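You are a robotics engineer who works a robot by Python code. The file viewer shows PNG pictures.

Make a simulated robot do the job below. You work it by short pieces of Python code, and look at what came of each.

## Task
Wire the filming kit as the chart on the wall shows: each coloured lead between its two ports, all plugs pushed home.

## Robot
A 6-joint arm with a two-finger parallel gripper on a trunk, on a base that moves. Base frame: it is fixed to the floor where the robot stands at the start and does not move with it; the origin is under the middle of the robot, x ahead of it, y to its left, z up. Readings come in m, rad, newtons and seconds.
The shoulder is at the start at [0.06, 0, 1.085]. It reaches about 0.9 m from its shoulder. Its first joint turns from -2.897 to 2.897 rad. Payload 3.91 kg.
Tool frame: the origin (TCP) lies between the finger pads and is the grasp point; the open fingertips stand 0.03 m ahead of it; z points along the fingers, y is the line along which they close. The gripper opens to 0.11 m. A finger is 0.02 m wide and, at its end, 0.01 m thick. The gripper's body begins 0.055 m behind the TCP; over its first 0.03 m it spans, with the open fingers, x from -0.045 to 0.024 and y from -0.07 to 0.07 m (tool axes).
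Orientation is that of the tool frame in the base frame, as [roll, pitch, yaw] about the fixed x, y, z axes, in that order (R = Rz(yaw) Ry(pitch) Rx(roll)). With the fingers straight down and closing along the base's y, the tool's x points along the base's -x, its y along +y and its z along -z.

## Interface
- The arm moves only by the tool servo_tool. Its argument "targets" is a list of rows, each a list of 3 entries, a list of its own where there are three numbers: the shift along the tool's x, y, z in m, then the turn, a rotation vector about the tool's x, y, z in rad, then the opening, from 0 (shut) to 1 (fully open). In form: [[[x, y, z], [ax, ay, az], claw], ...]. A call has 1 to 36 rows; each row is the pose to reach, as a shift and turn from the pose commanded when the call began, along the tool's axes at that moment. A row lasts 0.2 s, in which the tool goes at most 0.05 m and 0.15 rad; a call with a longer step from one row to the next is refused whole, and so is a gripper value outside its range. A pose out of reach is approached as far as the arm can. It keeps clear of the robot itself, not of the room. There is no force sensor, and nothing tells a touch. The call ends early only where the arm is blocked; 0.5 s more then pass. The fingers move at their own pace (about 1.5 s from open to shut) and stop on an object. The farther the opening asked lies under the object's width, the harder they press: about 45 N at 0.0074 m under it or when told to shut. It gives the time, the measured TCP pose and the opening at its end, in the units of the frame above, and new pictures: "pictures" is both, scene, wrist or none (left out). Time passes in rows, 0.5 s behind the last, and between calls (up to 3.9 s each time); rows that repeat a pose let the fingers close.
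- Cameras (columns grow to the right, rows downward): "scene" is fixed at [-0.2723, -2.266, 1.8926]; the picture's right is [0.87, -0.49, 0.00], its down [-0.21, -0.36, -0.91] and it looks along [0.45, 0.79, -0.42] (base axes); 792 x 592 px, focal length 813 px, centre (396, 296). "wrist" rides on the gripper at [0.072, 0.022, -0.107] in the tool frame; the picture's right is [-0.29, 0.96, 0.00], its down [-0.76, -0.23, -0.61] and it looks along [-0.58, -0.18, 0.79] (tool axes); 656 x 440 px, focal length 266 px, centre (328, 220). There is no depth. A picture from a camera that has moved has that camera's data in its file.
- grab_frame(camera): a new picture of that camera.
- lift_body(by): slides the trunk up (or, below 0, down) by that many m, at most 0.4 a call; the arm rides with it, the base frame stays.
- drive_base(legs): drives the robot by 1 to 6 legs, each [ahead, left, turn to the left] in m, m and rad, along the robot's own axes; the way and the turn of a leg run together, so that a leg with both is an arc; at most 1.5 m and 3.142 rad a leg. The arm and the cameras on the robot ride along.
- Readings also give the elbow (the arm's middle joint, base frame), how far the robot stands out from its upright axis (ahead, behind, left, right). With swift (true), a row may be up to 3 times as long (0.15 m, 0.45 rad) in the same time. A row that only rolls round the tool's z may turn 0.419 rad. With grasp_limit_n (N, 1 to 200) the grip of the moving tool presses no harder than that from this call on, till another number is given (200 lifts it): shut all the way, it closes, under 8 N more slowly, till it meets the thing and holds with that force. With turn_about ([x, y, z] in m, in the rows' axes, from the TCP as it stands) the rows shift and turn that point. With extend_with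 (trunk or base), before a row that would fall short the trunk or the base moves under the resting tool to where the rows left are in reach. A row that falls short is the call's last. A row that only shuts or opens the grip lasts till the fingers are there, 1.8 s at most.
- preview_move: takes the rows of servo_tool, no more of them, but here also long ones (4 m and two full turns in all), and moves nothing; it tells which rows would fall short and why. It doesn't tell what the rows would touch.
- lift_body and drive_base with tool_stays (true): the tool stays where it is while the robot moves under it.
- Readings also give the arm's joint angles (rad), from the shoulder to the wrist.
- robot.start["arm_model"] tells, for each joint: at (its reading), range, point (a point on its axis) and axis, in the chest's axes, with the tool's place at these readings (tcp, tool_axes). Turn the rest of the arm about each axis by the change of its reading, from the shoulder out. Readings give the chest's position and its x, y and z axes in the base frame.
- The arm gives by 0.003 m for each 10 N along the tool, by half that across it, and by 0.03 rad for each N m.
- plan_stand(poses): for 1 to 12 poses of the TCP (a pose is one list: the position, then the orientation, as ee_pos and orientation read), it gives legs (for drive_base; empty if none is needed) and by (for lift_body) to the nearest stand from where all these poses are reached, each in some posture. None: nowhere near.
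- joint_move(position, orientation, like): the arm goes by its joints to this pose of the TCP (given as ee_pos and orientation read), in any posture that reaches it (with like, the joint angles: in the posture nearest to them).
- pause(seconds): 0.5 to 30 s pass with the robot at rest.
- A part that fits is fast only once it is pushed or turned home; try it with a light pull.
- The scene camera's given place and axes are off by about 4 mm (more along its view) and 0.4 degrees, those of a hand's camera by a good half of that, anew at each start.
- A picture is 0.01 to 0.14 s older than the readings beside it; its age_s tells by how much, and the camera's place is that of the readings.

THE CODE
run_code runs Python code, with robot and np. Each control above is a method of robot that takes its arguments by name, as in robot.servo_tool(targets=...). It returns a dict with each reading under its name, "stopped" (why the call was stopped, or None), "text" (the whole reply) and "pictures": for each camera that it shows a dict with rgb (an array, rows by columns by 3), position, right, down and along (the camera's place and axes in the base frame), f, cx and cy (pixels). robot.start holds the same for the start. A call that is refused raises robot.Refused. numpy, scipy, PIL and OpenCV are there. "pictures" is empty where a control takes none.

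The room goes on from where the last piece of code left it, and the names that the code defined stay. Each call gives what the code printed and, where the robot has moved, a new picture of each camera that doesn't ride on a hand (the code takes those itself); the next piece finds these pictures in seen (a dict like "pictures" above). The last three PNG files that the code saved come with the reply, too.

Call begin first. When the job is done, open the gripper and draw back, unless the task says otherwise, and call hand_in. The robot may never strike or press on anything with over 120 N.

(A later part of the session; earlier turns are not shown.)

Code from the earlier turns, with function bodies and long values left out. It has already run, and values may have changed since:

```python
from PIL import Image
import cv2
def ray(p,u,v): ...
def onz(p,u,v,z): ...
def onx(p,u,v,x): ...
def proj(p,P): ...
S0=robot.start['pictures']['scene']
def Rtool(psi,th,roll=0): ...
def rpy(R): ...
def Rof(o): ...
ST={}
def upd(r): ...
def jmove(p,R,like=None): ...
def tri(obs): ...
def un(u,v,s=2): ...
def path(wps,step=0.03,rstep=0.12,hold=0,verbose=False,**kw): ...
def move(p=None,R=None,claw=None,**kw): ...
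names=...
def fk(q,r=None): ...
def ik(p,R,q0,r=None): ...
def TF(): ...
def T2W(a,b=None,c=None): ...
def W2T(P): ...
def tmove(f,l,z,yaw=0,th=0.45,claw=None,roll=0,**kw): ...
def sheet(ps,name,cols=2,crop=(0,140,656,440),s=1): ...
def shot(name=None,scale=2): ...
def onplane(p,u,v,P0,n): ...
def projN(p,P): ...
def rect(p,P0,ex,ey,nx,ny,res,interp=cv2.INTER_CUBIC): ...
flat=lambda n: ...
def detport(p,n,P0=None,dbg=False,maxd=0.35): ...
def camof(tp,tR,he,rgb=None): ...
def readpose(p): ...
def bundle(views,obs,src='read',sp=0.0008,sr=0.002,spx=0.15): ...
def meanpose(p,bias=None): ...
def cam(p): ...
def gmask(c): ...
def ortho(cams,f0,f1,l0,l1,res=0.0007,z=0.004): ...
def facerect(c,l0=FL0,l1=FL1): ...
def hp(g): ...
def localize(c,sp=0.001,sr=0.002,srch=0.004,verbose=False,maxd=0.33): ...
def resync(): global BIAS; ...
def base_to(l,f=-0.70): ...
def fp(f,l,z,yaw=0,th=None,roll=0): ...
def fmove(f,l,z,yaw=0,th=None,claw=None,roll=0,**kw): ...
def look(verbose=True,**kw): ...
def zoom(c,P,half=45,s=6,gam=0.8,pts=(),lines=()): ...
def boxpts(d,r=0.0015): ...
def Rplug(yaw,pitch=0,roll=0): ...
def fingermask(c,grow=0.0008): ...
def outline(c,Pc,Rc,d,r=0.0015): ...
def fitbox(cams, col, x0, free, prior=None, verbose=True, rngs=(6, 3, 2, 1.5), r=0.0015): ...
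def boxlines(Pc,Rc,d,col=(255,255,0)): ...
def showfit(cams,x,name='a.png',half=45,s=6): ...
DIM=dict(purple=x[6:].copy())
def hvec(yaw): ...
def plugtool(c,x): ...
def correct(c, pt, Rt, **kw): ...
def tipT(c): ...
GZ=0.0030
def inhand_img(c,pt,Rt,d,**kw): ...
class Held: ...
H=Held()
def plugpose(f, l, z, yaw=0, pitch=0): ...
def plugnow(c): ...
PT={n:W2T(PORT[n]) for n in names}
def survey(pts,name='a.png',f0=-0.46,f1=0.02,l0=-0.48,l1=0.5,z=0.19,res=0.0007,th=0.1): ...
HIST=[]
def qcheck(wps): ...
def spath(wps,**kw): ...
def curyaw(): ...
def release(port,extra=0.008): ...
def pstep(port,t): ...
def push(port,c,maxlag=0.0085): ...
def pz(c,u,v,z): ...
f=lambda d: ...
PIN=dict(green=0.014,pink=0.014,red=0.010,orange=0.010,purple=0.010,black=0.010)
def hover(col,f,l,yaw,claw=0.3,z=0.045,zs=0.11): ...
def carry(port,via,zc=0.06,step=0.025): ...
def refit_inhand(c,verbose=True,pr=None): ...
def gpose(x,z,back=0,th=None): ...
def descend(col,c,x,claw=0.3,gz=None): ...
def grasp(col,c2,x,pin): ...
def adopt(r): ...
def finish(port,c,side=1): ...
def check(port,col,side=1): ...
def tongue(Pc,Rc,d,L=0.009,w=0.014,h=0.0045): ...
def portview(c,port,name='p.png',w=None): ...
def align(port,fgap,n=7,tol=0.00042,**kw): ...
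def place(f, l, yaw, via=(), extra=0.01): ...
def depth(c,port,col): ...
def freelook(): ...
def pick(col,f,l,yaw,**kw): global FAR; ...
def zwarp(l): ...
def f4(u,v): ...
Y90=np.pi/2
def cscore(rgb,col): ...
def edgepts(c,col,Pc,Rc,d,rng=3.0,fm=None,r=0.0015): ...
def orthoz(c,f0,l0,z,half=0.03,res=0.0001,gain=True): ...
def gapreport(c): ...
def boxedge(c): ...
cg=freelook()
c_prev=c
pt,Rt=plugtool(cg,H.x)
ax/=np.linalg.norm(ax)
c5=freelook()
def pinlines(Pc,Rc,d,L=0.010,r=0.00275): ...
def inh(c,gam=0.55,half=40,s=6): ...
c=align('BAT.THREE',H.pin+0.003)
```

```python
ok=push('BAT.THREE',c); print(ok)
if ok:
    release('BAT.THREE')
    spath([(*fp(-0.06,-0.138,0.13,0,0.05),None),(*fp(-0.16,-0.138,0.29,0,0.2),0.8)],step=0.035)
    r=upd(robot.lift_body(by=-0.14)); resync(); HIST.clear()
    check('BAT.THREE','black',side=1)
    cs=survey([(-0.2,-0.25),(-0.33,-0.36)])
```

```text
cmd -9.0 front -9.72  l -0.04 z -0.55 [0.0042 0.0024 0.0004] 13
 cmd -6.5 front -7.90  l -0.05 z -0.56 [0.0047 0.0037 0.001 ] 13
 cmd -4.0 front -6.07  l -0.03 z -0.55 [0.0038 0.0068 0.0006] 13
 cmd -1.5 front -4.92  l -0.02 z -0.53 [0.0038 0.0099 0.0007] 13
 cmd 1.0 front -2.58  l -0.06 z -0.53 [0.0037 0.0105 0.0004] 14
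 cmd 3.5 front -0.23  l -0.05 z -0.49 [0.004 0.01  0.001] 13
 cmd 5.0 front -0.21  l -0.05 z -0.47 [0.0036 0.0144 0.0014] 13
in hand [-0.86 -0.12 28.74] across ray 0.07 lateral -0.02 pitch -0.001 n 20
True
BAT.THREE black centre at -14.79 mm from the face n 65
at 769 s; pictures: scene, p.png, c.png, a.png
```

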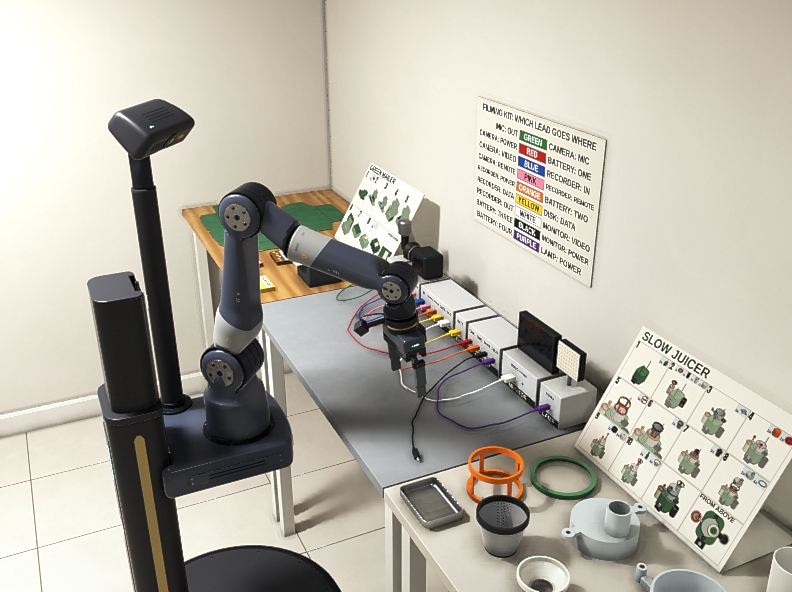

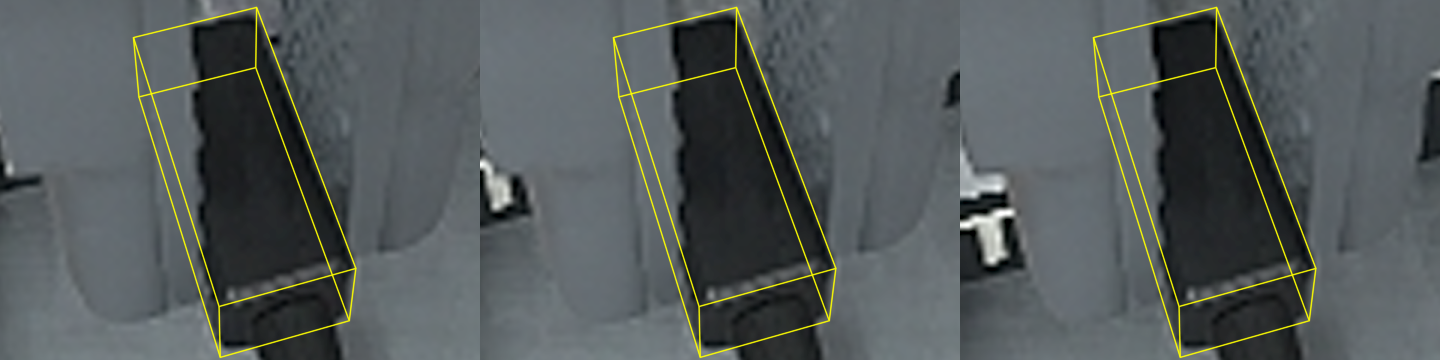

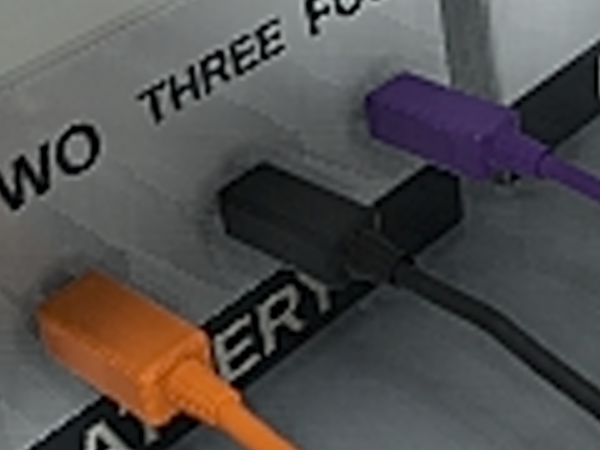

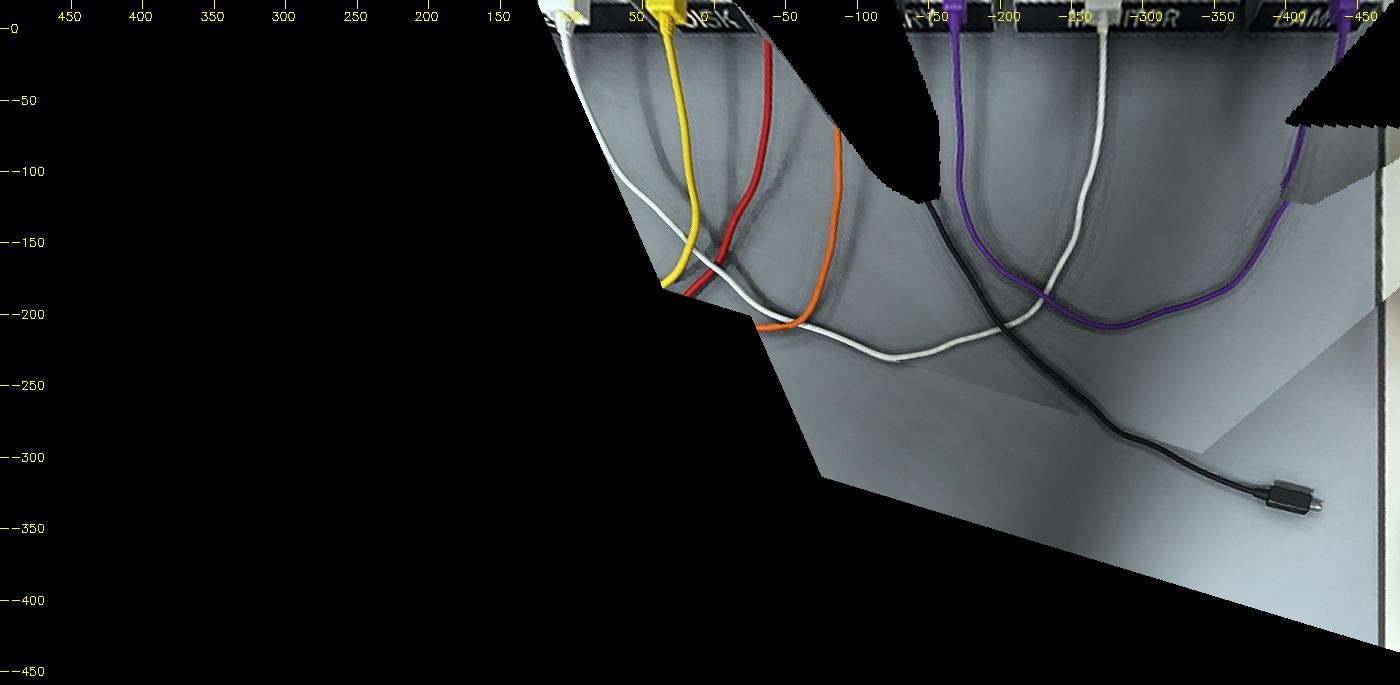

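```python
FAR=True; OFFY=0; HIST.clear()
c,x=hover('black',-0.330,-0.402,-1.79,claw=0.3)
xs=x.copy(); xs[6:]=DIM['black'][[0,2,1]]; xs[2]+=0.001
xs,E=fitbox([c],'black',xs,[0,1,3],rngs=(3,2,1.5))
fitbox([c,cs[1]],'black',x,[0,1,3,6,7,8],rngs=(3,2,1.5))
ims=[zoom(c,T2W(x[:3]),half=40,s=6,gam=0.6)]+[zoom(c,T2W(x[:3]),half=40,s=6,gam=0.6,lines=boxlines(T2W(y[:3]),Rplug(*y[3:6]),y[6:])) for y in (x,xs)]
Image.fromarray(np.hstack(ims)).save('a.png')
```

```text
black pos [-331.87 -402.81    3.  ] ypr [-1.808  0.     0.   ] dims [29.16 12.34 10.47] n [100] mad 0.16
black pos [-331.29 -401.13    4.  ] ypr [-1.749  0.     0.   ] dims [29.16 10.47 12.34] n [92] mad 0.55
black pos [-331.68 -402.38    3.  ] ypr [-1.802  0.     0.   ] dims [28.56 12.01 12.04] n [101, 74] mad 0.44
at 773 s; pictures: scene, a.png
```

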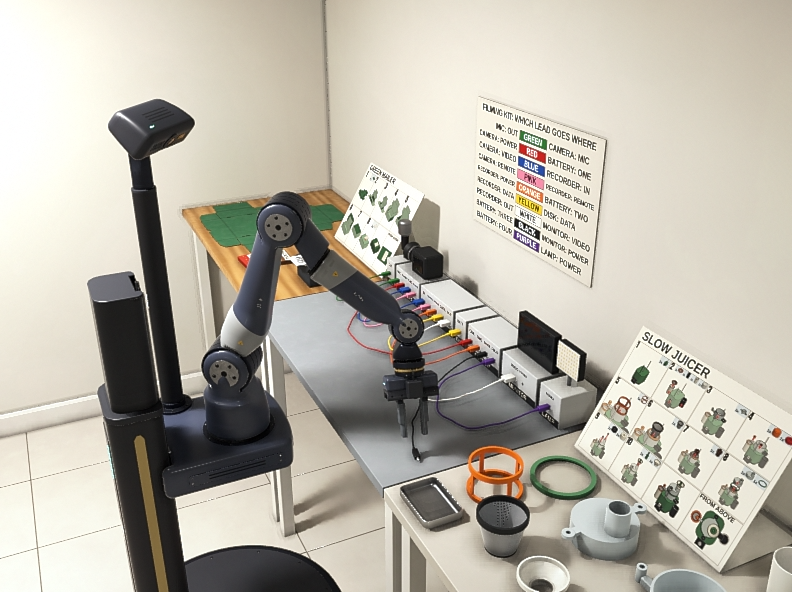

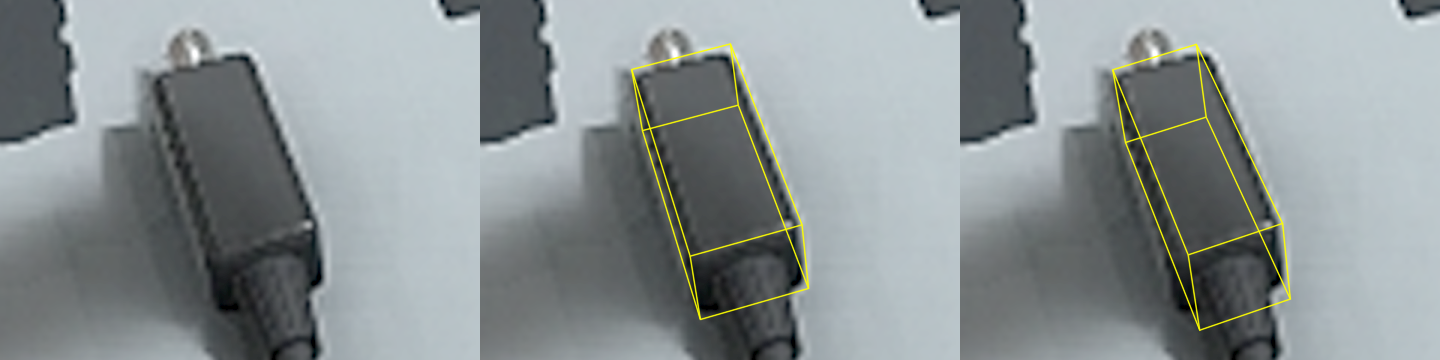

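```python
x0=x.copy(); x[2]=0.0033
c1,c2,x=descend('black',c,x,claw=0.24,gz=GZ-0.0003)
showfit([c1,c2],x)
pt,Rt=plugtool(c2,x)
if np.hypot(*(x[:2]-x0[:2]))<0.003 and abs(x[3]-x0[3])<0.05 and abs(pt[1])<0.002:
    grasp('black',c2,x,PIN['black']); FAR=False
    c,r=carry('MON.POWER',[(-0.31,-0.40,0.06,-1.65),(-0.20,-0.37,0.10,-0.9),(-0.10,-0.304,0.085,0)])
    c=align('MON.POWER',H.pin+0.003)
    shot('w.png')
```

```text
black pos [-330.92 -402.29    3.3 ] ypr [-1.807  0.     0.   ] dims [29.16 12.34 10.47] n [113] mad 0.22
black pos [-331.55 -402.42    3.3 ] ypr [-1.815  0.     0.   ] dims [29.16 12.34 10.47] n [110] mad 0.2
tip [-331.07 -400.71    3.22] plug in tool [-1.69 -0.07 30.54] yaw err -0.007
open 0.0122 tip z 3.68
drift [-0.38  0.    0.63]
in hand [-1.49 -0.07 31.2 ] across ray -0.52 lateral 0.03 pitch -0.002 n 17
loc n 10 shift [0.   0.07 0.57] rot [-0.8 -1.4  0.4] rms 0.08
in hand [-1.36 -0.04 31.29] across ray -0.67 lateral 0.06 pitch -0.001 n 17
align n 10 err mm [-1.39 -0.12  0.49] ypr [ 0.0005 -0.0074 -0.0006]
align n 10 err mm [-0.46 -0.45  0.92] ypr [ 0.0006 -0.0073 -0.0006]
align n 10 err mm [ 0.01  0.09 -0.54] ypr [ 0.0005 -0.0074 -0.0005]
align n 10 err mm [-0.39 -0.36  0.21] ypr [ 0.0005 -0.0072 -0.0005]
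at 788 s; pictures: scene, a.png, g.png, w.png
```

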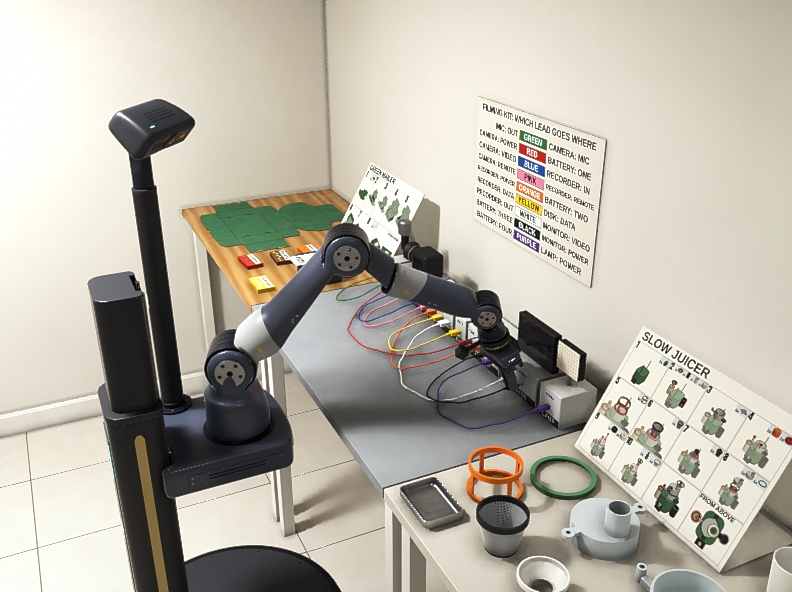

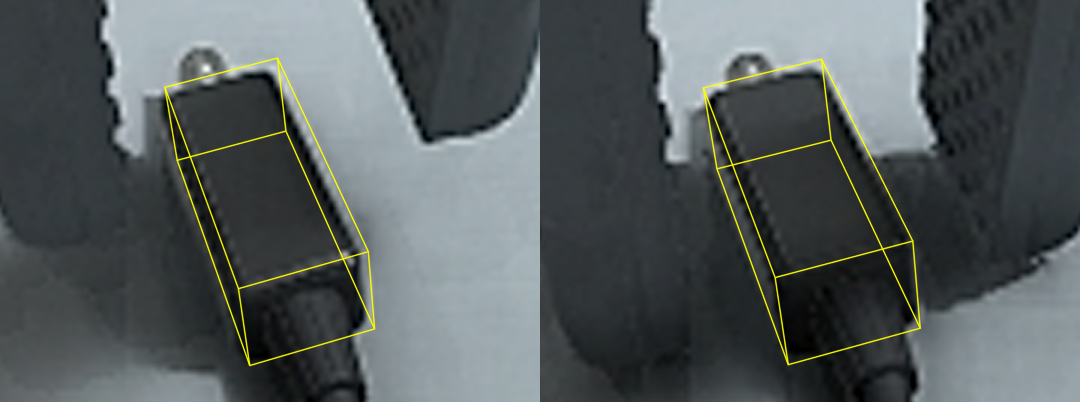

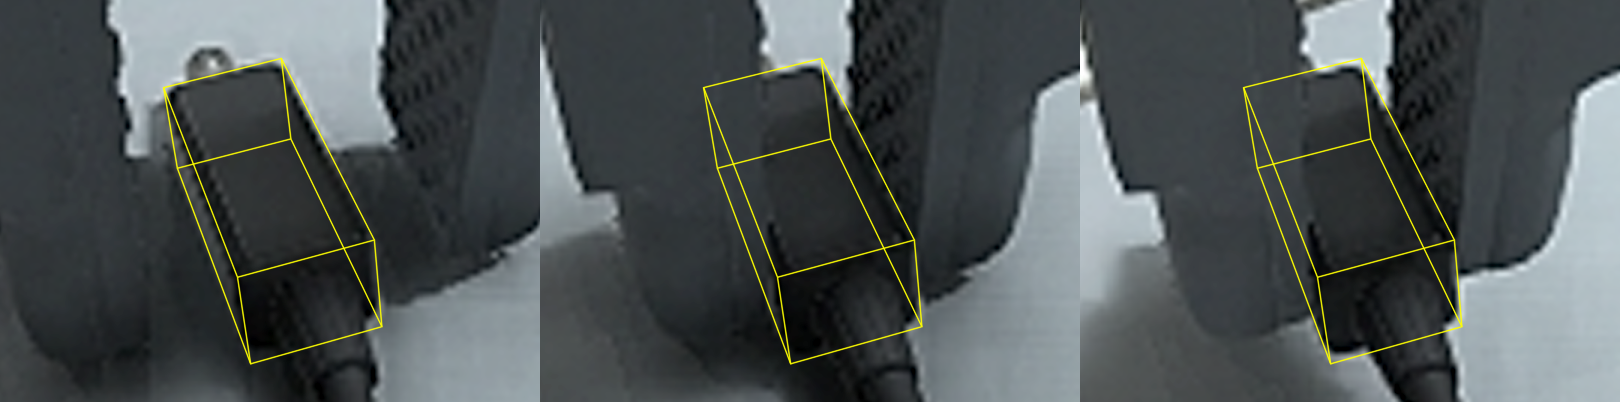

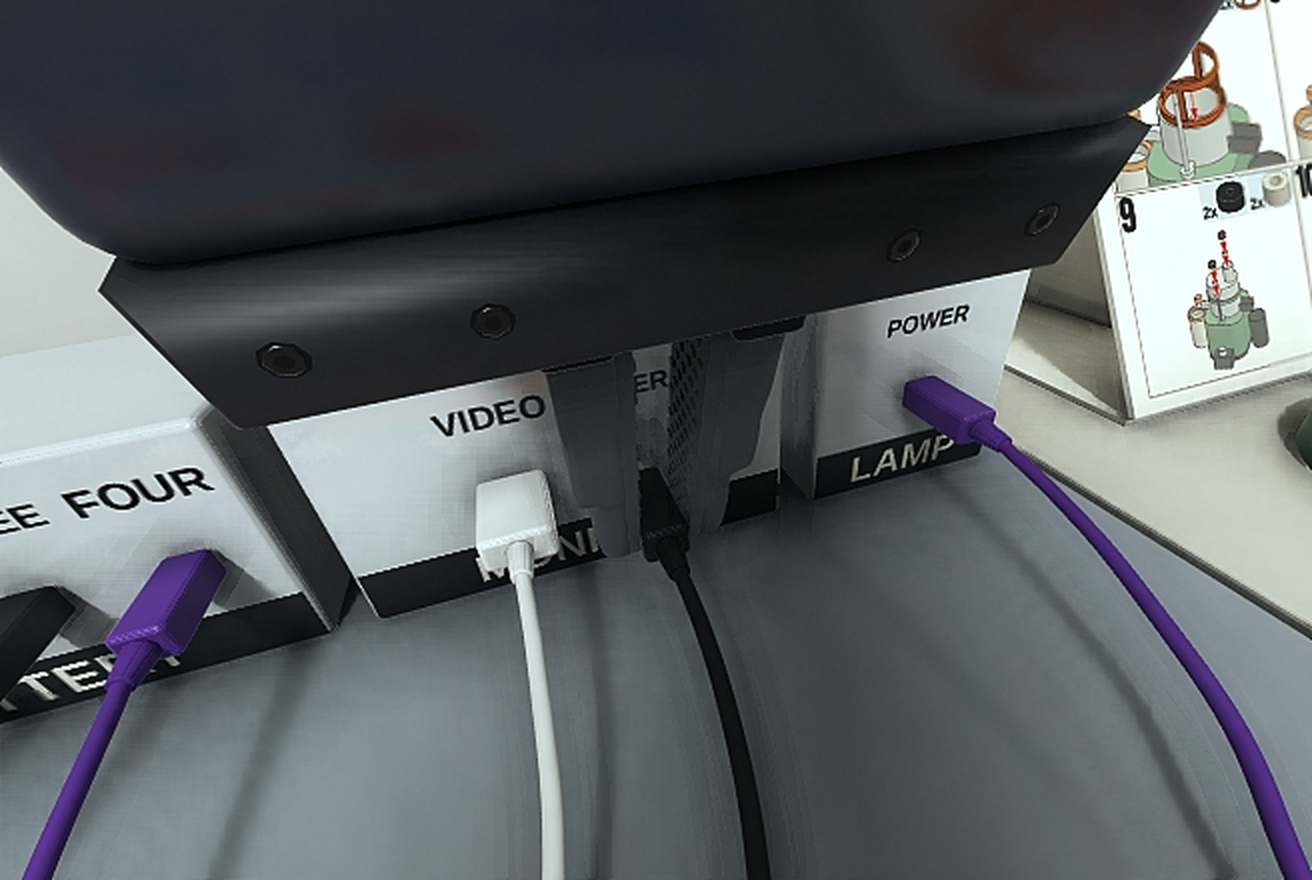

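```python
print(finish('MON.POWER',c,side=-1))
```

```text
cmd -9.0 front -9.30  l -0.07 z -0.23 [ 0.0029 -0.0044  0.0016] 10
 cmd -6.5 front -7.69  l 0.05 z -0.30 [ 0.0004 -0.0046 -0.001 ] 10
 cmd -4.0 front -6.20  l 0.04 z -0.28 [ 0.0006 -0.0024  0.0002] 10
 cmd -1.5 front -4.82  l 0.02 z -0.26 [0.0014 0.0007 0.001 ] 10
 cmd 1.0 front -3.64  l 0.03 z -0.23 [0.0004 0.0038 0.001 ] 10
 cmd 3.5 front -0.67  l -0.00 z -0.23 [0.0011 0.0023 0.0013] 10
 cmd 5.0 front 0.28  l -0.01 z -0.22 [0.0014 0.0043 0.0018] 10
 cmd 6.5 front 0.28  l -0.01 z -0.22 [0.0013 0.0057 0.0019] 10
in hand [-1.3  -0.09 31.33] across ray -0.74 lateral 0.01 pitch 0.000 n 14
seated True
MON.POWER black centre at -14.48 mm from the face n 64
True
at 797 s; pictures: scene, p.png, c.png
```

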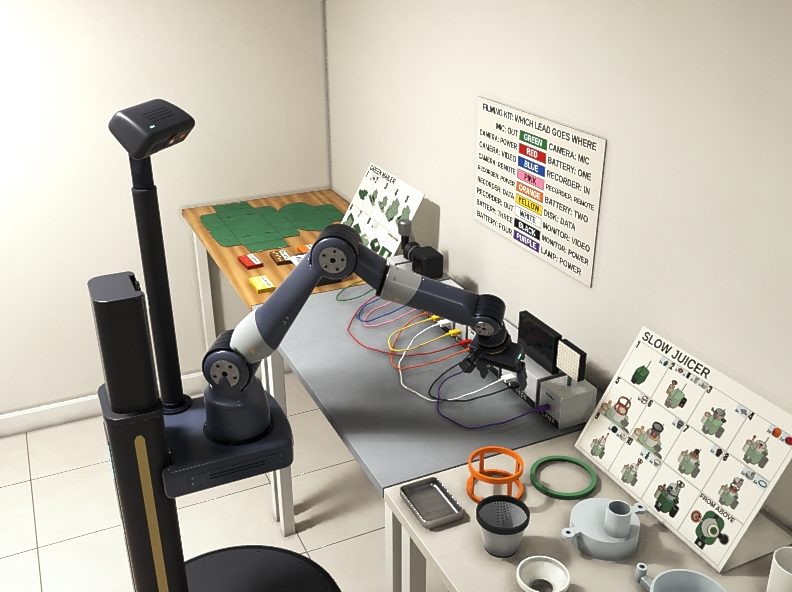

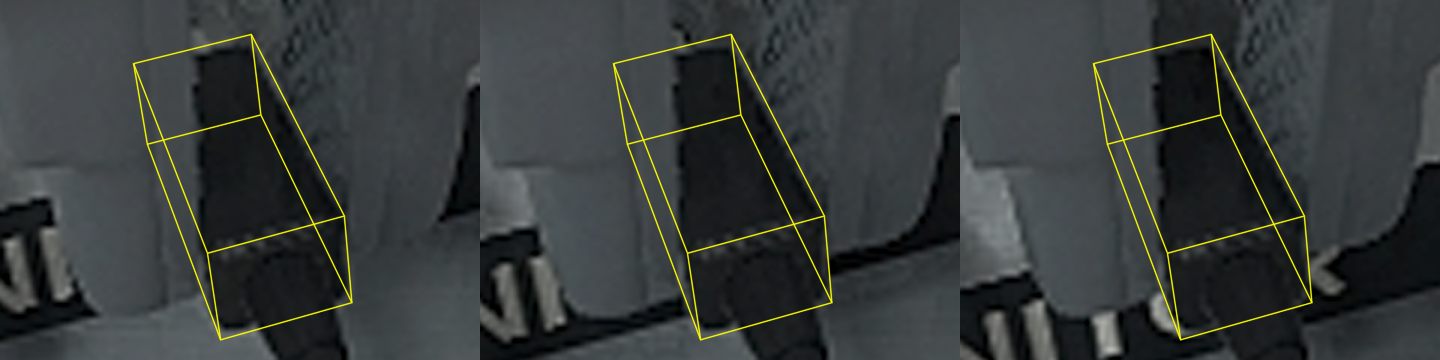

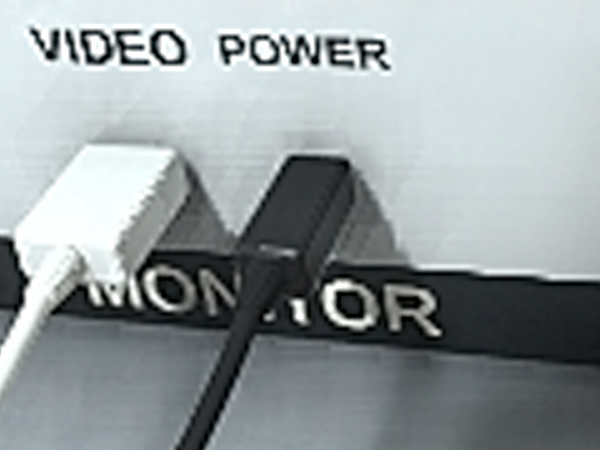

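```python
WANT=dict(zip(names,['green','green','red','blue','pink','blue','pink','orange','yellow','white','yellow','red','orange','black','purple','white','black','purple']))
FIN=[]
def sweep(ls):
    for l in ls:
        spath([(*fp(-0.065,l,0.095,0,0.45),1.0)],step=0.04,hold=2); c=look(verbose=False,sp=0.0015); FIN.append((l,c))
sweep([-0.39,-0.27,-0.14,-0.03,0.08])
move(*fp(-0.15,0.0,0.15,0,0.35)); base_to(0.12); HIST.clear()
sweep([0.19,0.30,0.41])
for n in names:
    l=PT[n][1]; c=min(FIN,key=lambda a:abs(a[0]+0.005-l))[1]
    cand=sorted(FIN,key=lambda a:abs(a[0]-l))[:2]
    for _,c in cand[:1]:
        try: depth(c,n,WANT[n])
        except Exception as e: print(n,'fit failed',e)
sheet([c for _,c in FIN[::-1]],'a.png',cols=2,crop=(0,160,656,380),s=1.15)
```

```text
base [-0.7     0.1208  0.1548] None tcp [-0.163   0.2199  0.1784]
MIC.OUT green centre at -14.74 mm from the face n 80
CAM.MIC green centre at -14.94 mm from the face n 76
CAM.POWER red centre at -15.12 mm from the face n 81
CAM.VIDEO blue centre at -14.89 mm from the face n 98
CAM.REMOTE pink centre at -15.13 mm from the face n 74
REC.IN blue centre at -14.79 mm from the face n 100
REC.REMOTE pink centre at -15.10 mm from the face n 77
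REC.POWER orange centre at -15.18 mm from the face n 73
REC.DATA yellow centre at -15.01 mm from the face n 89
REC.OUT white centre at -15.22 mm from the face n 78
DISK.DATA yellow centre at -15.06 mm from the face n 90
BAT.ONE red centre at -15.33 mm from the face n 75
BAT.TWO orange centre at -15.03 mm from the face n 79
BAT.THREE black centre at -14.79 mm from the face n 69
BAT.FOUR purple centre at -14.96 mm from the face n 73
MON.VIDEO white centre at -15.38 mm from the face n 81
MON.POWER black centre at -14.56 mm from the face n 64
LAMP.POWER purple centre at -14.63 mm from the face n 74
at 811 s; pictures: scene, a.png
```

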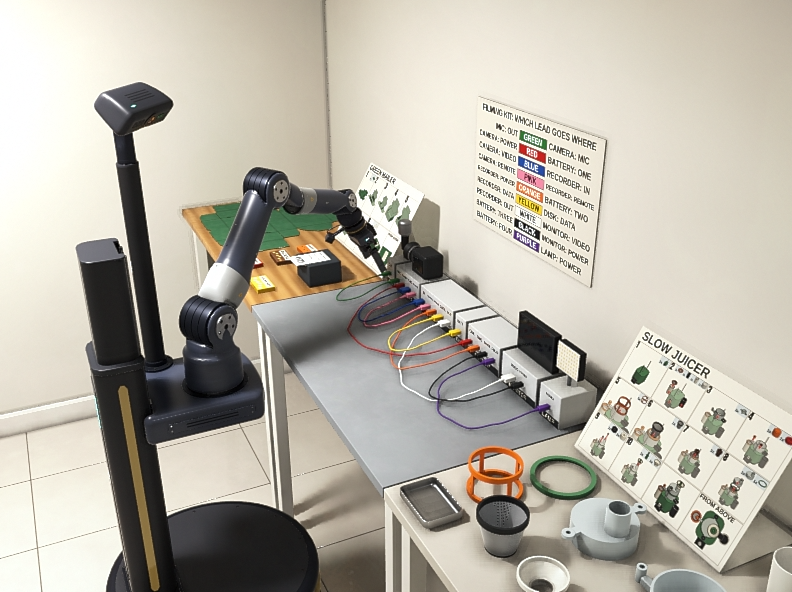

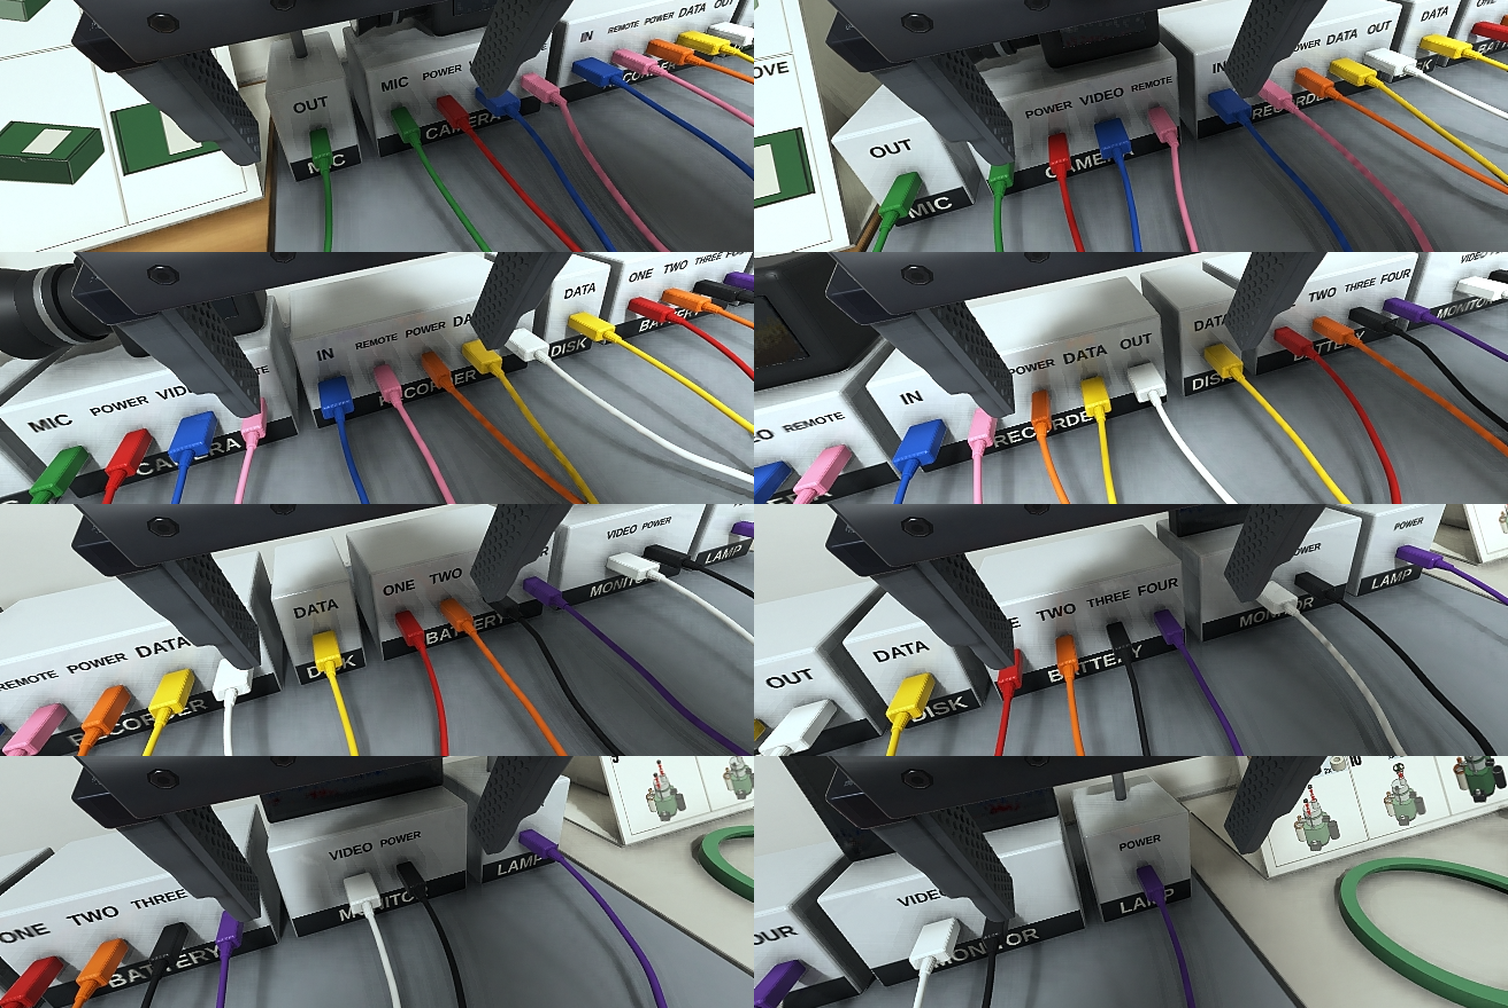

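```python
spath([(*fp(-0.15,0.35,0.18,0,0.3),1.0),(*fp(-0.33,0.14,0.28,0,0.1),1.0)],step=0.04,hold=1)
r=upd(robot.drive_base(legs=[[-0.15,0,0]])); resync()
robot.pause(seconds=3)
s1=robot.grab_frame(camera='scene')['pictures']['scene']['rgb']
d=np.abs(cv2.GaussianBlur(s1.astype(np.float32),(0,0),1)-cv2.GaussianBlur(S0['rgb'].astype(np.float32),(0,0),1)).max(2)
Image.fromarray(np.hstack([s1,np.repeat(np.clip(d*4,0,255)[...,None],3,2).astype(np.uint8)])).save('a.png')
print(ST['r']['text'])
```

```text
time_s: 815.8
ee_pos: [0.3689, -0.4891, 1.1601]
orientation: [3.138, 0.102, 3.065]
opening: 0.1096
joint angles: [-0.065, -0.052, 0.0, 1.545, -0.005, 1.548, 0.063]
elbow: [0.0072, -0.4823, 1.3662]
trunk travel left (down, up): [-0.446, 0.144]
robot x, y, heading: [0.0018, -0.4819, -0.077]
stands out: [0.408, 0.296, 0.296, 0.296]
chest position: [-0.0007, -0.4791, 1.0056]
chest axes: [[0.9969, -0.0784, -0.0005], [0.0784, 0.9969, -0.0005], [0.0006, 0.0004, 1.0]]
at 819 s; pictures: scene, a.png
```

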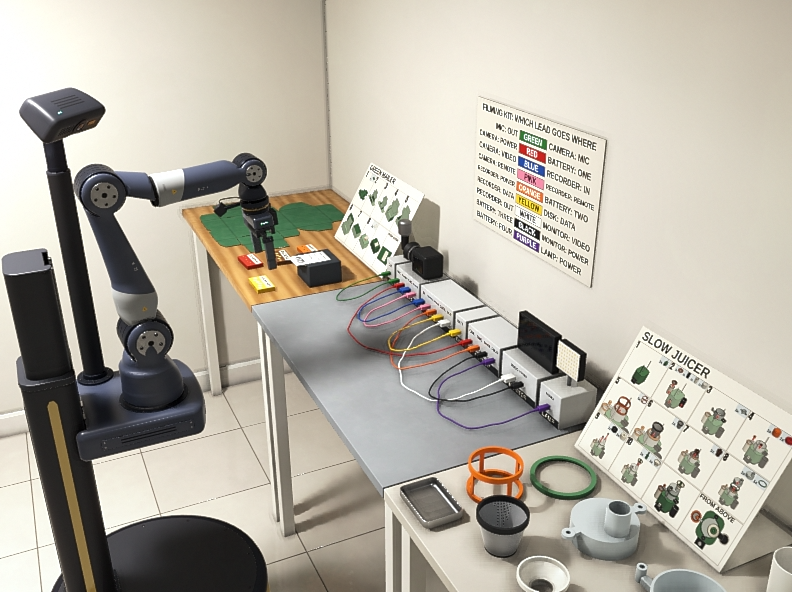

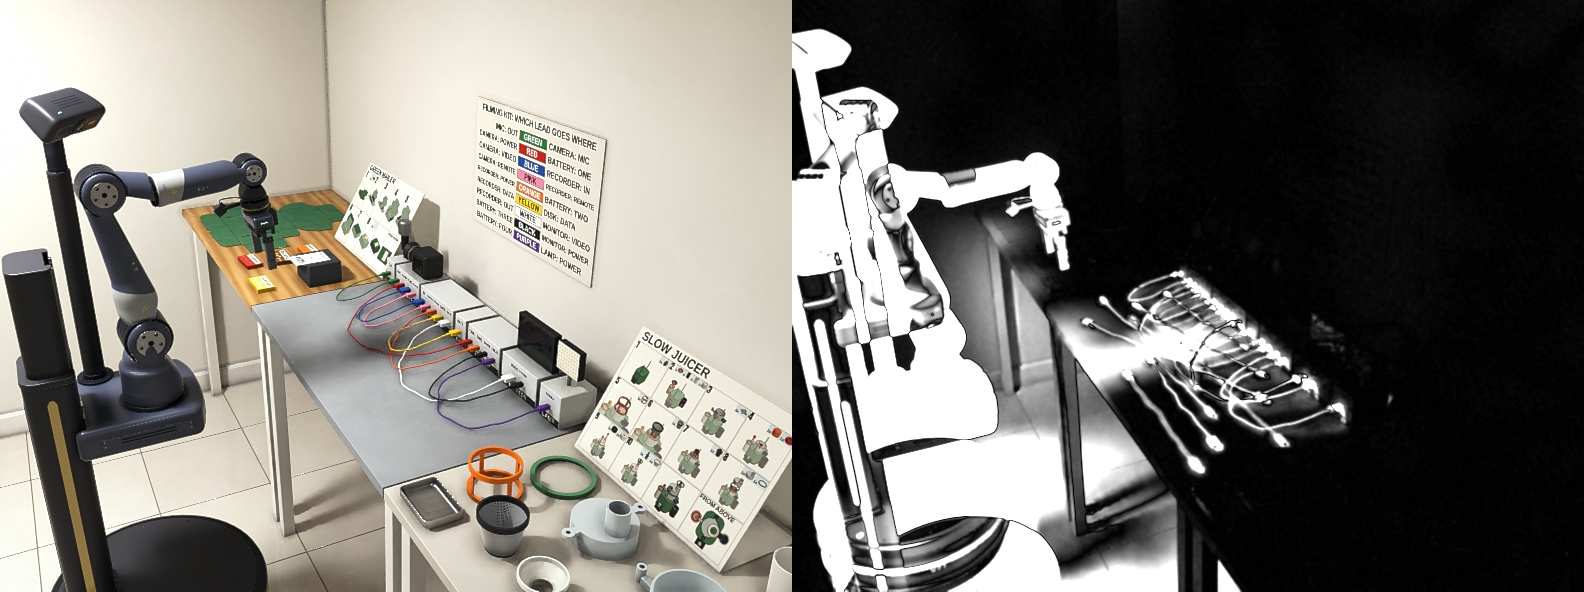

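Request:
hand_in()

```text
Handed in.
```

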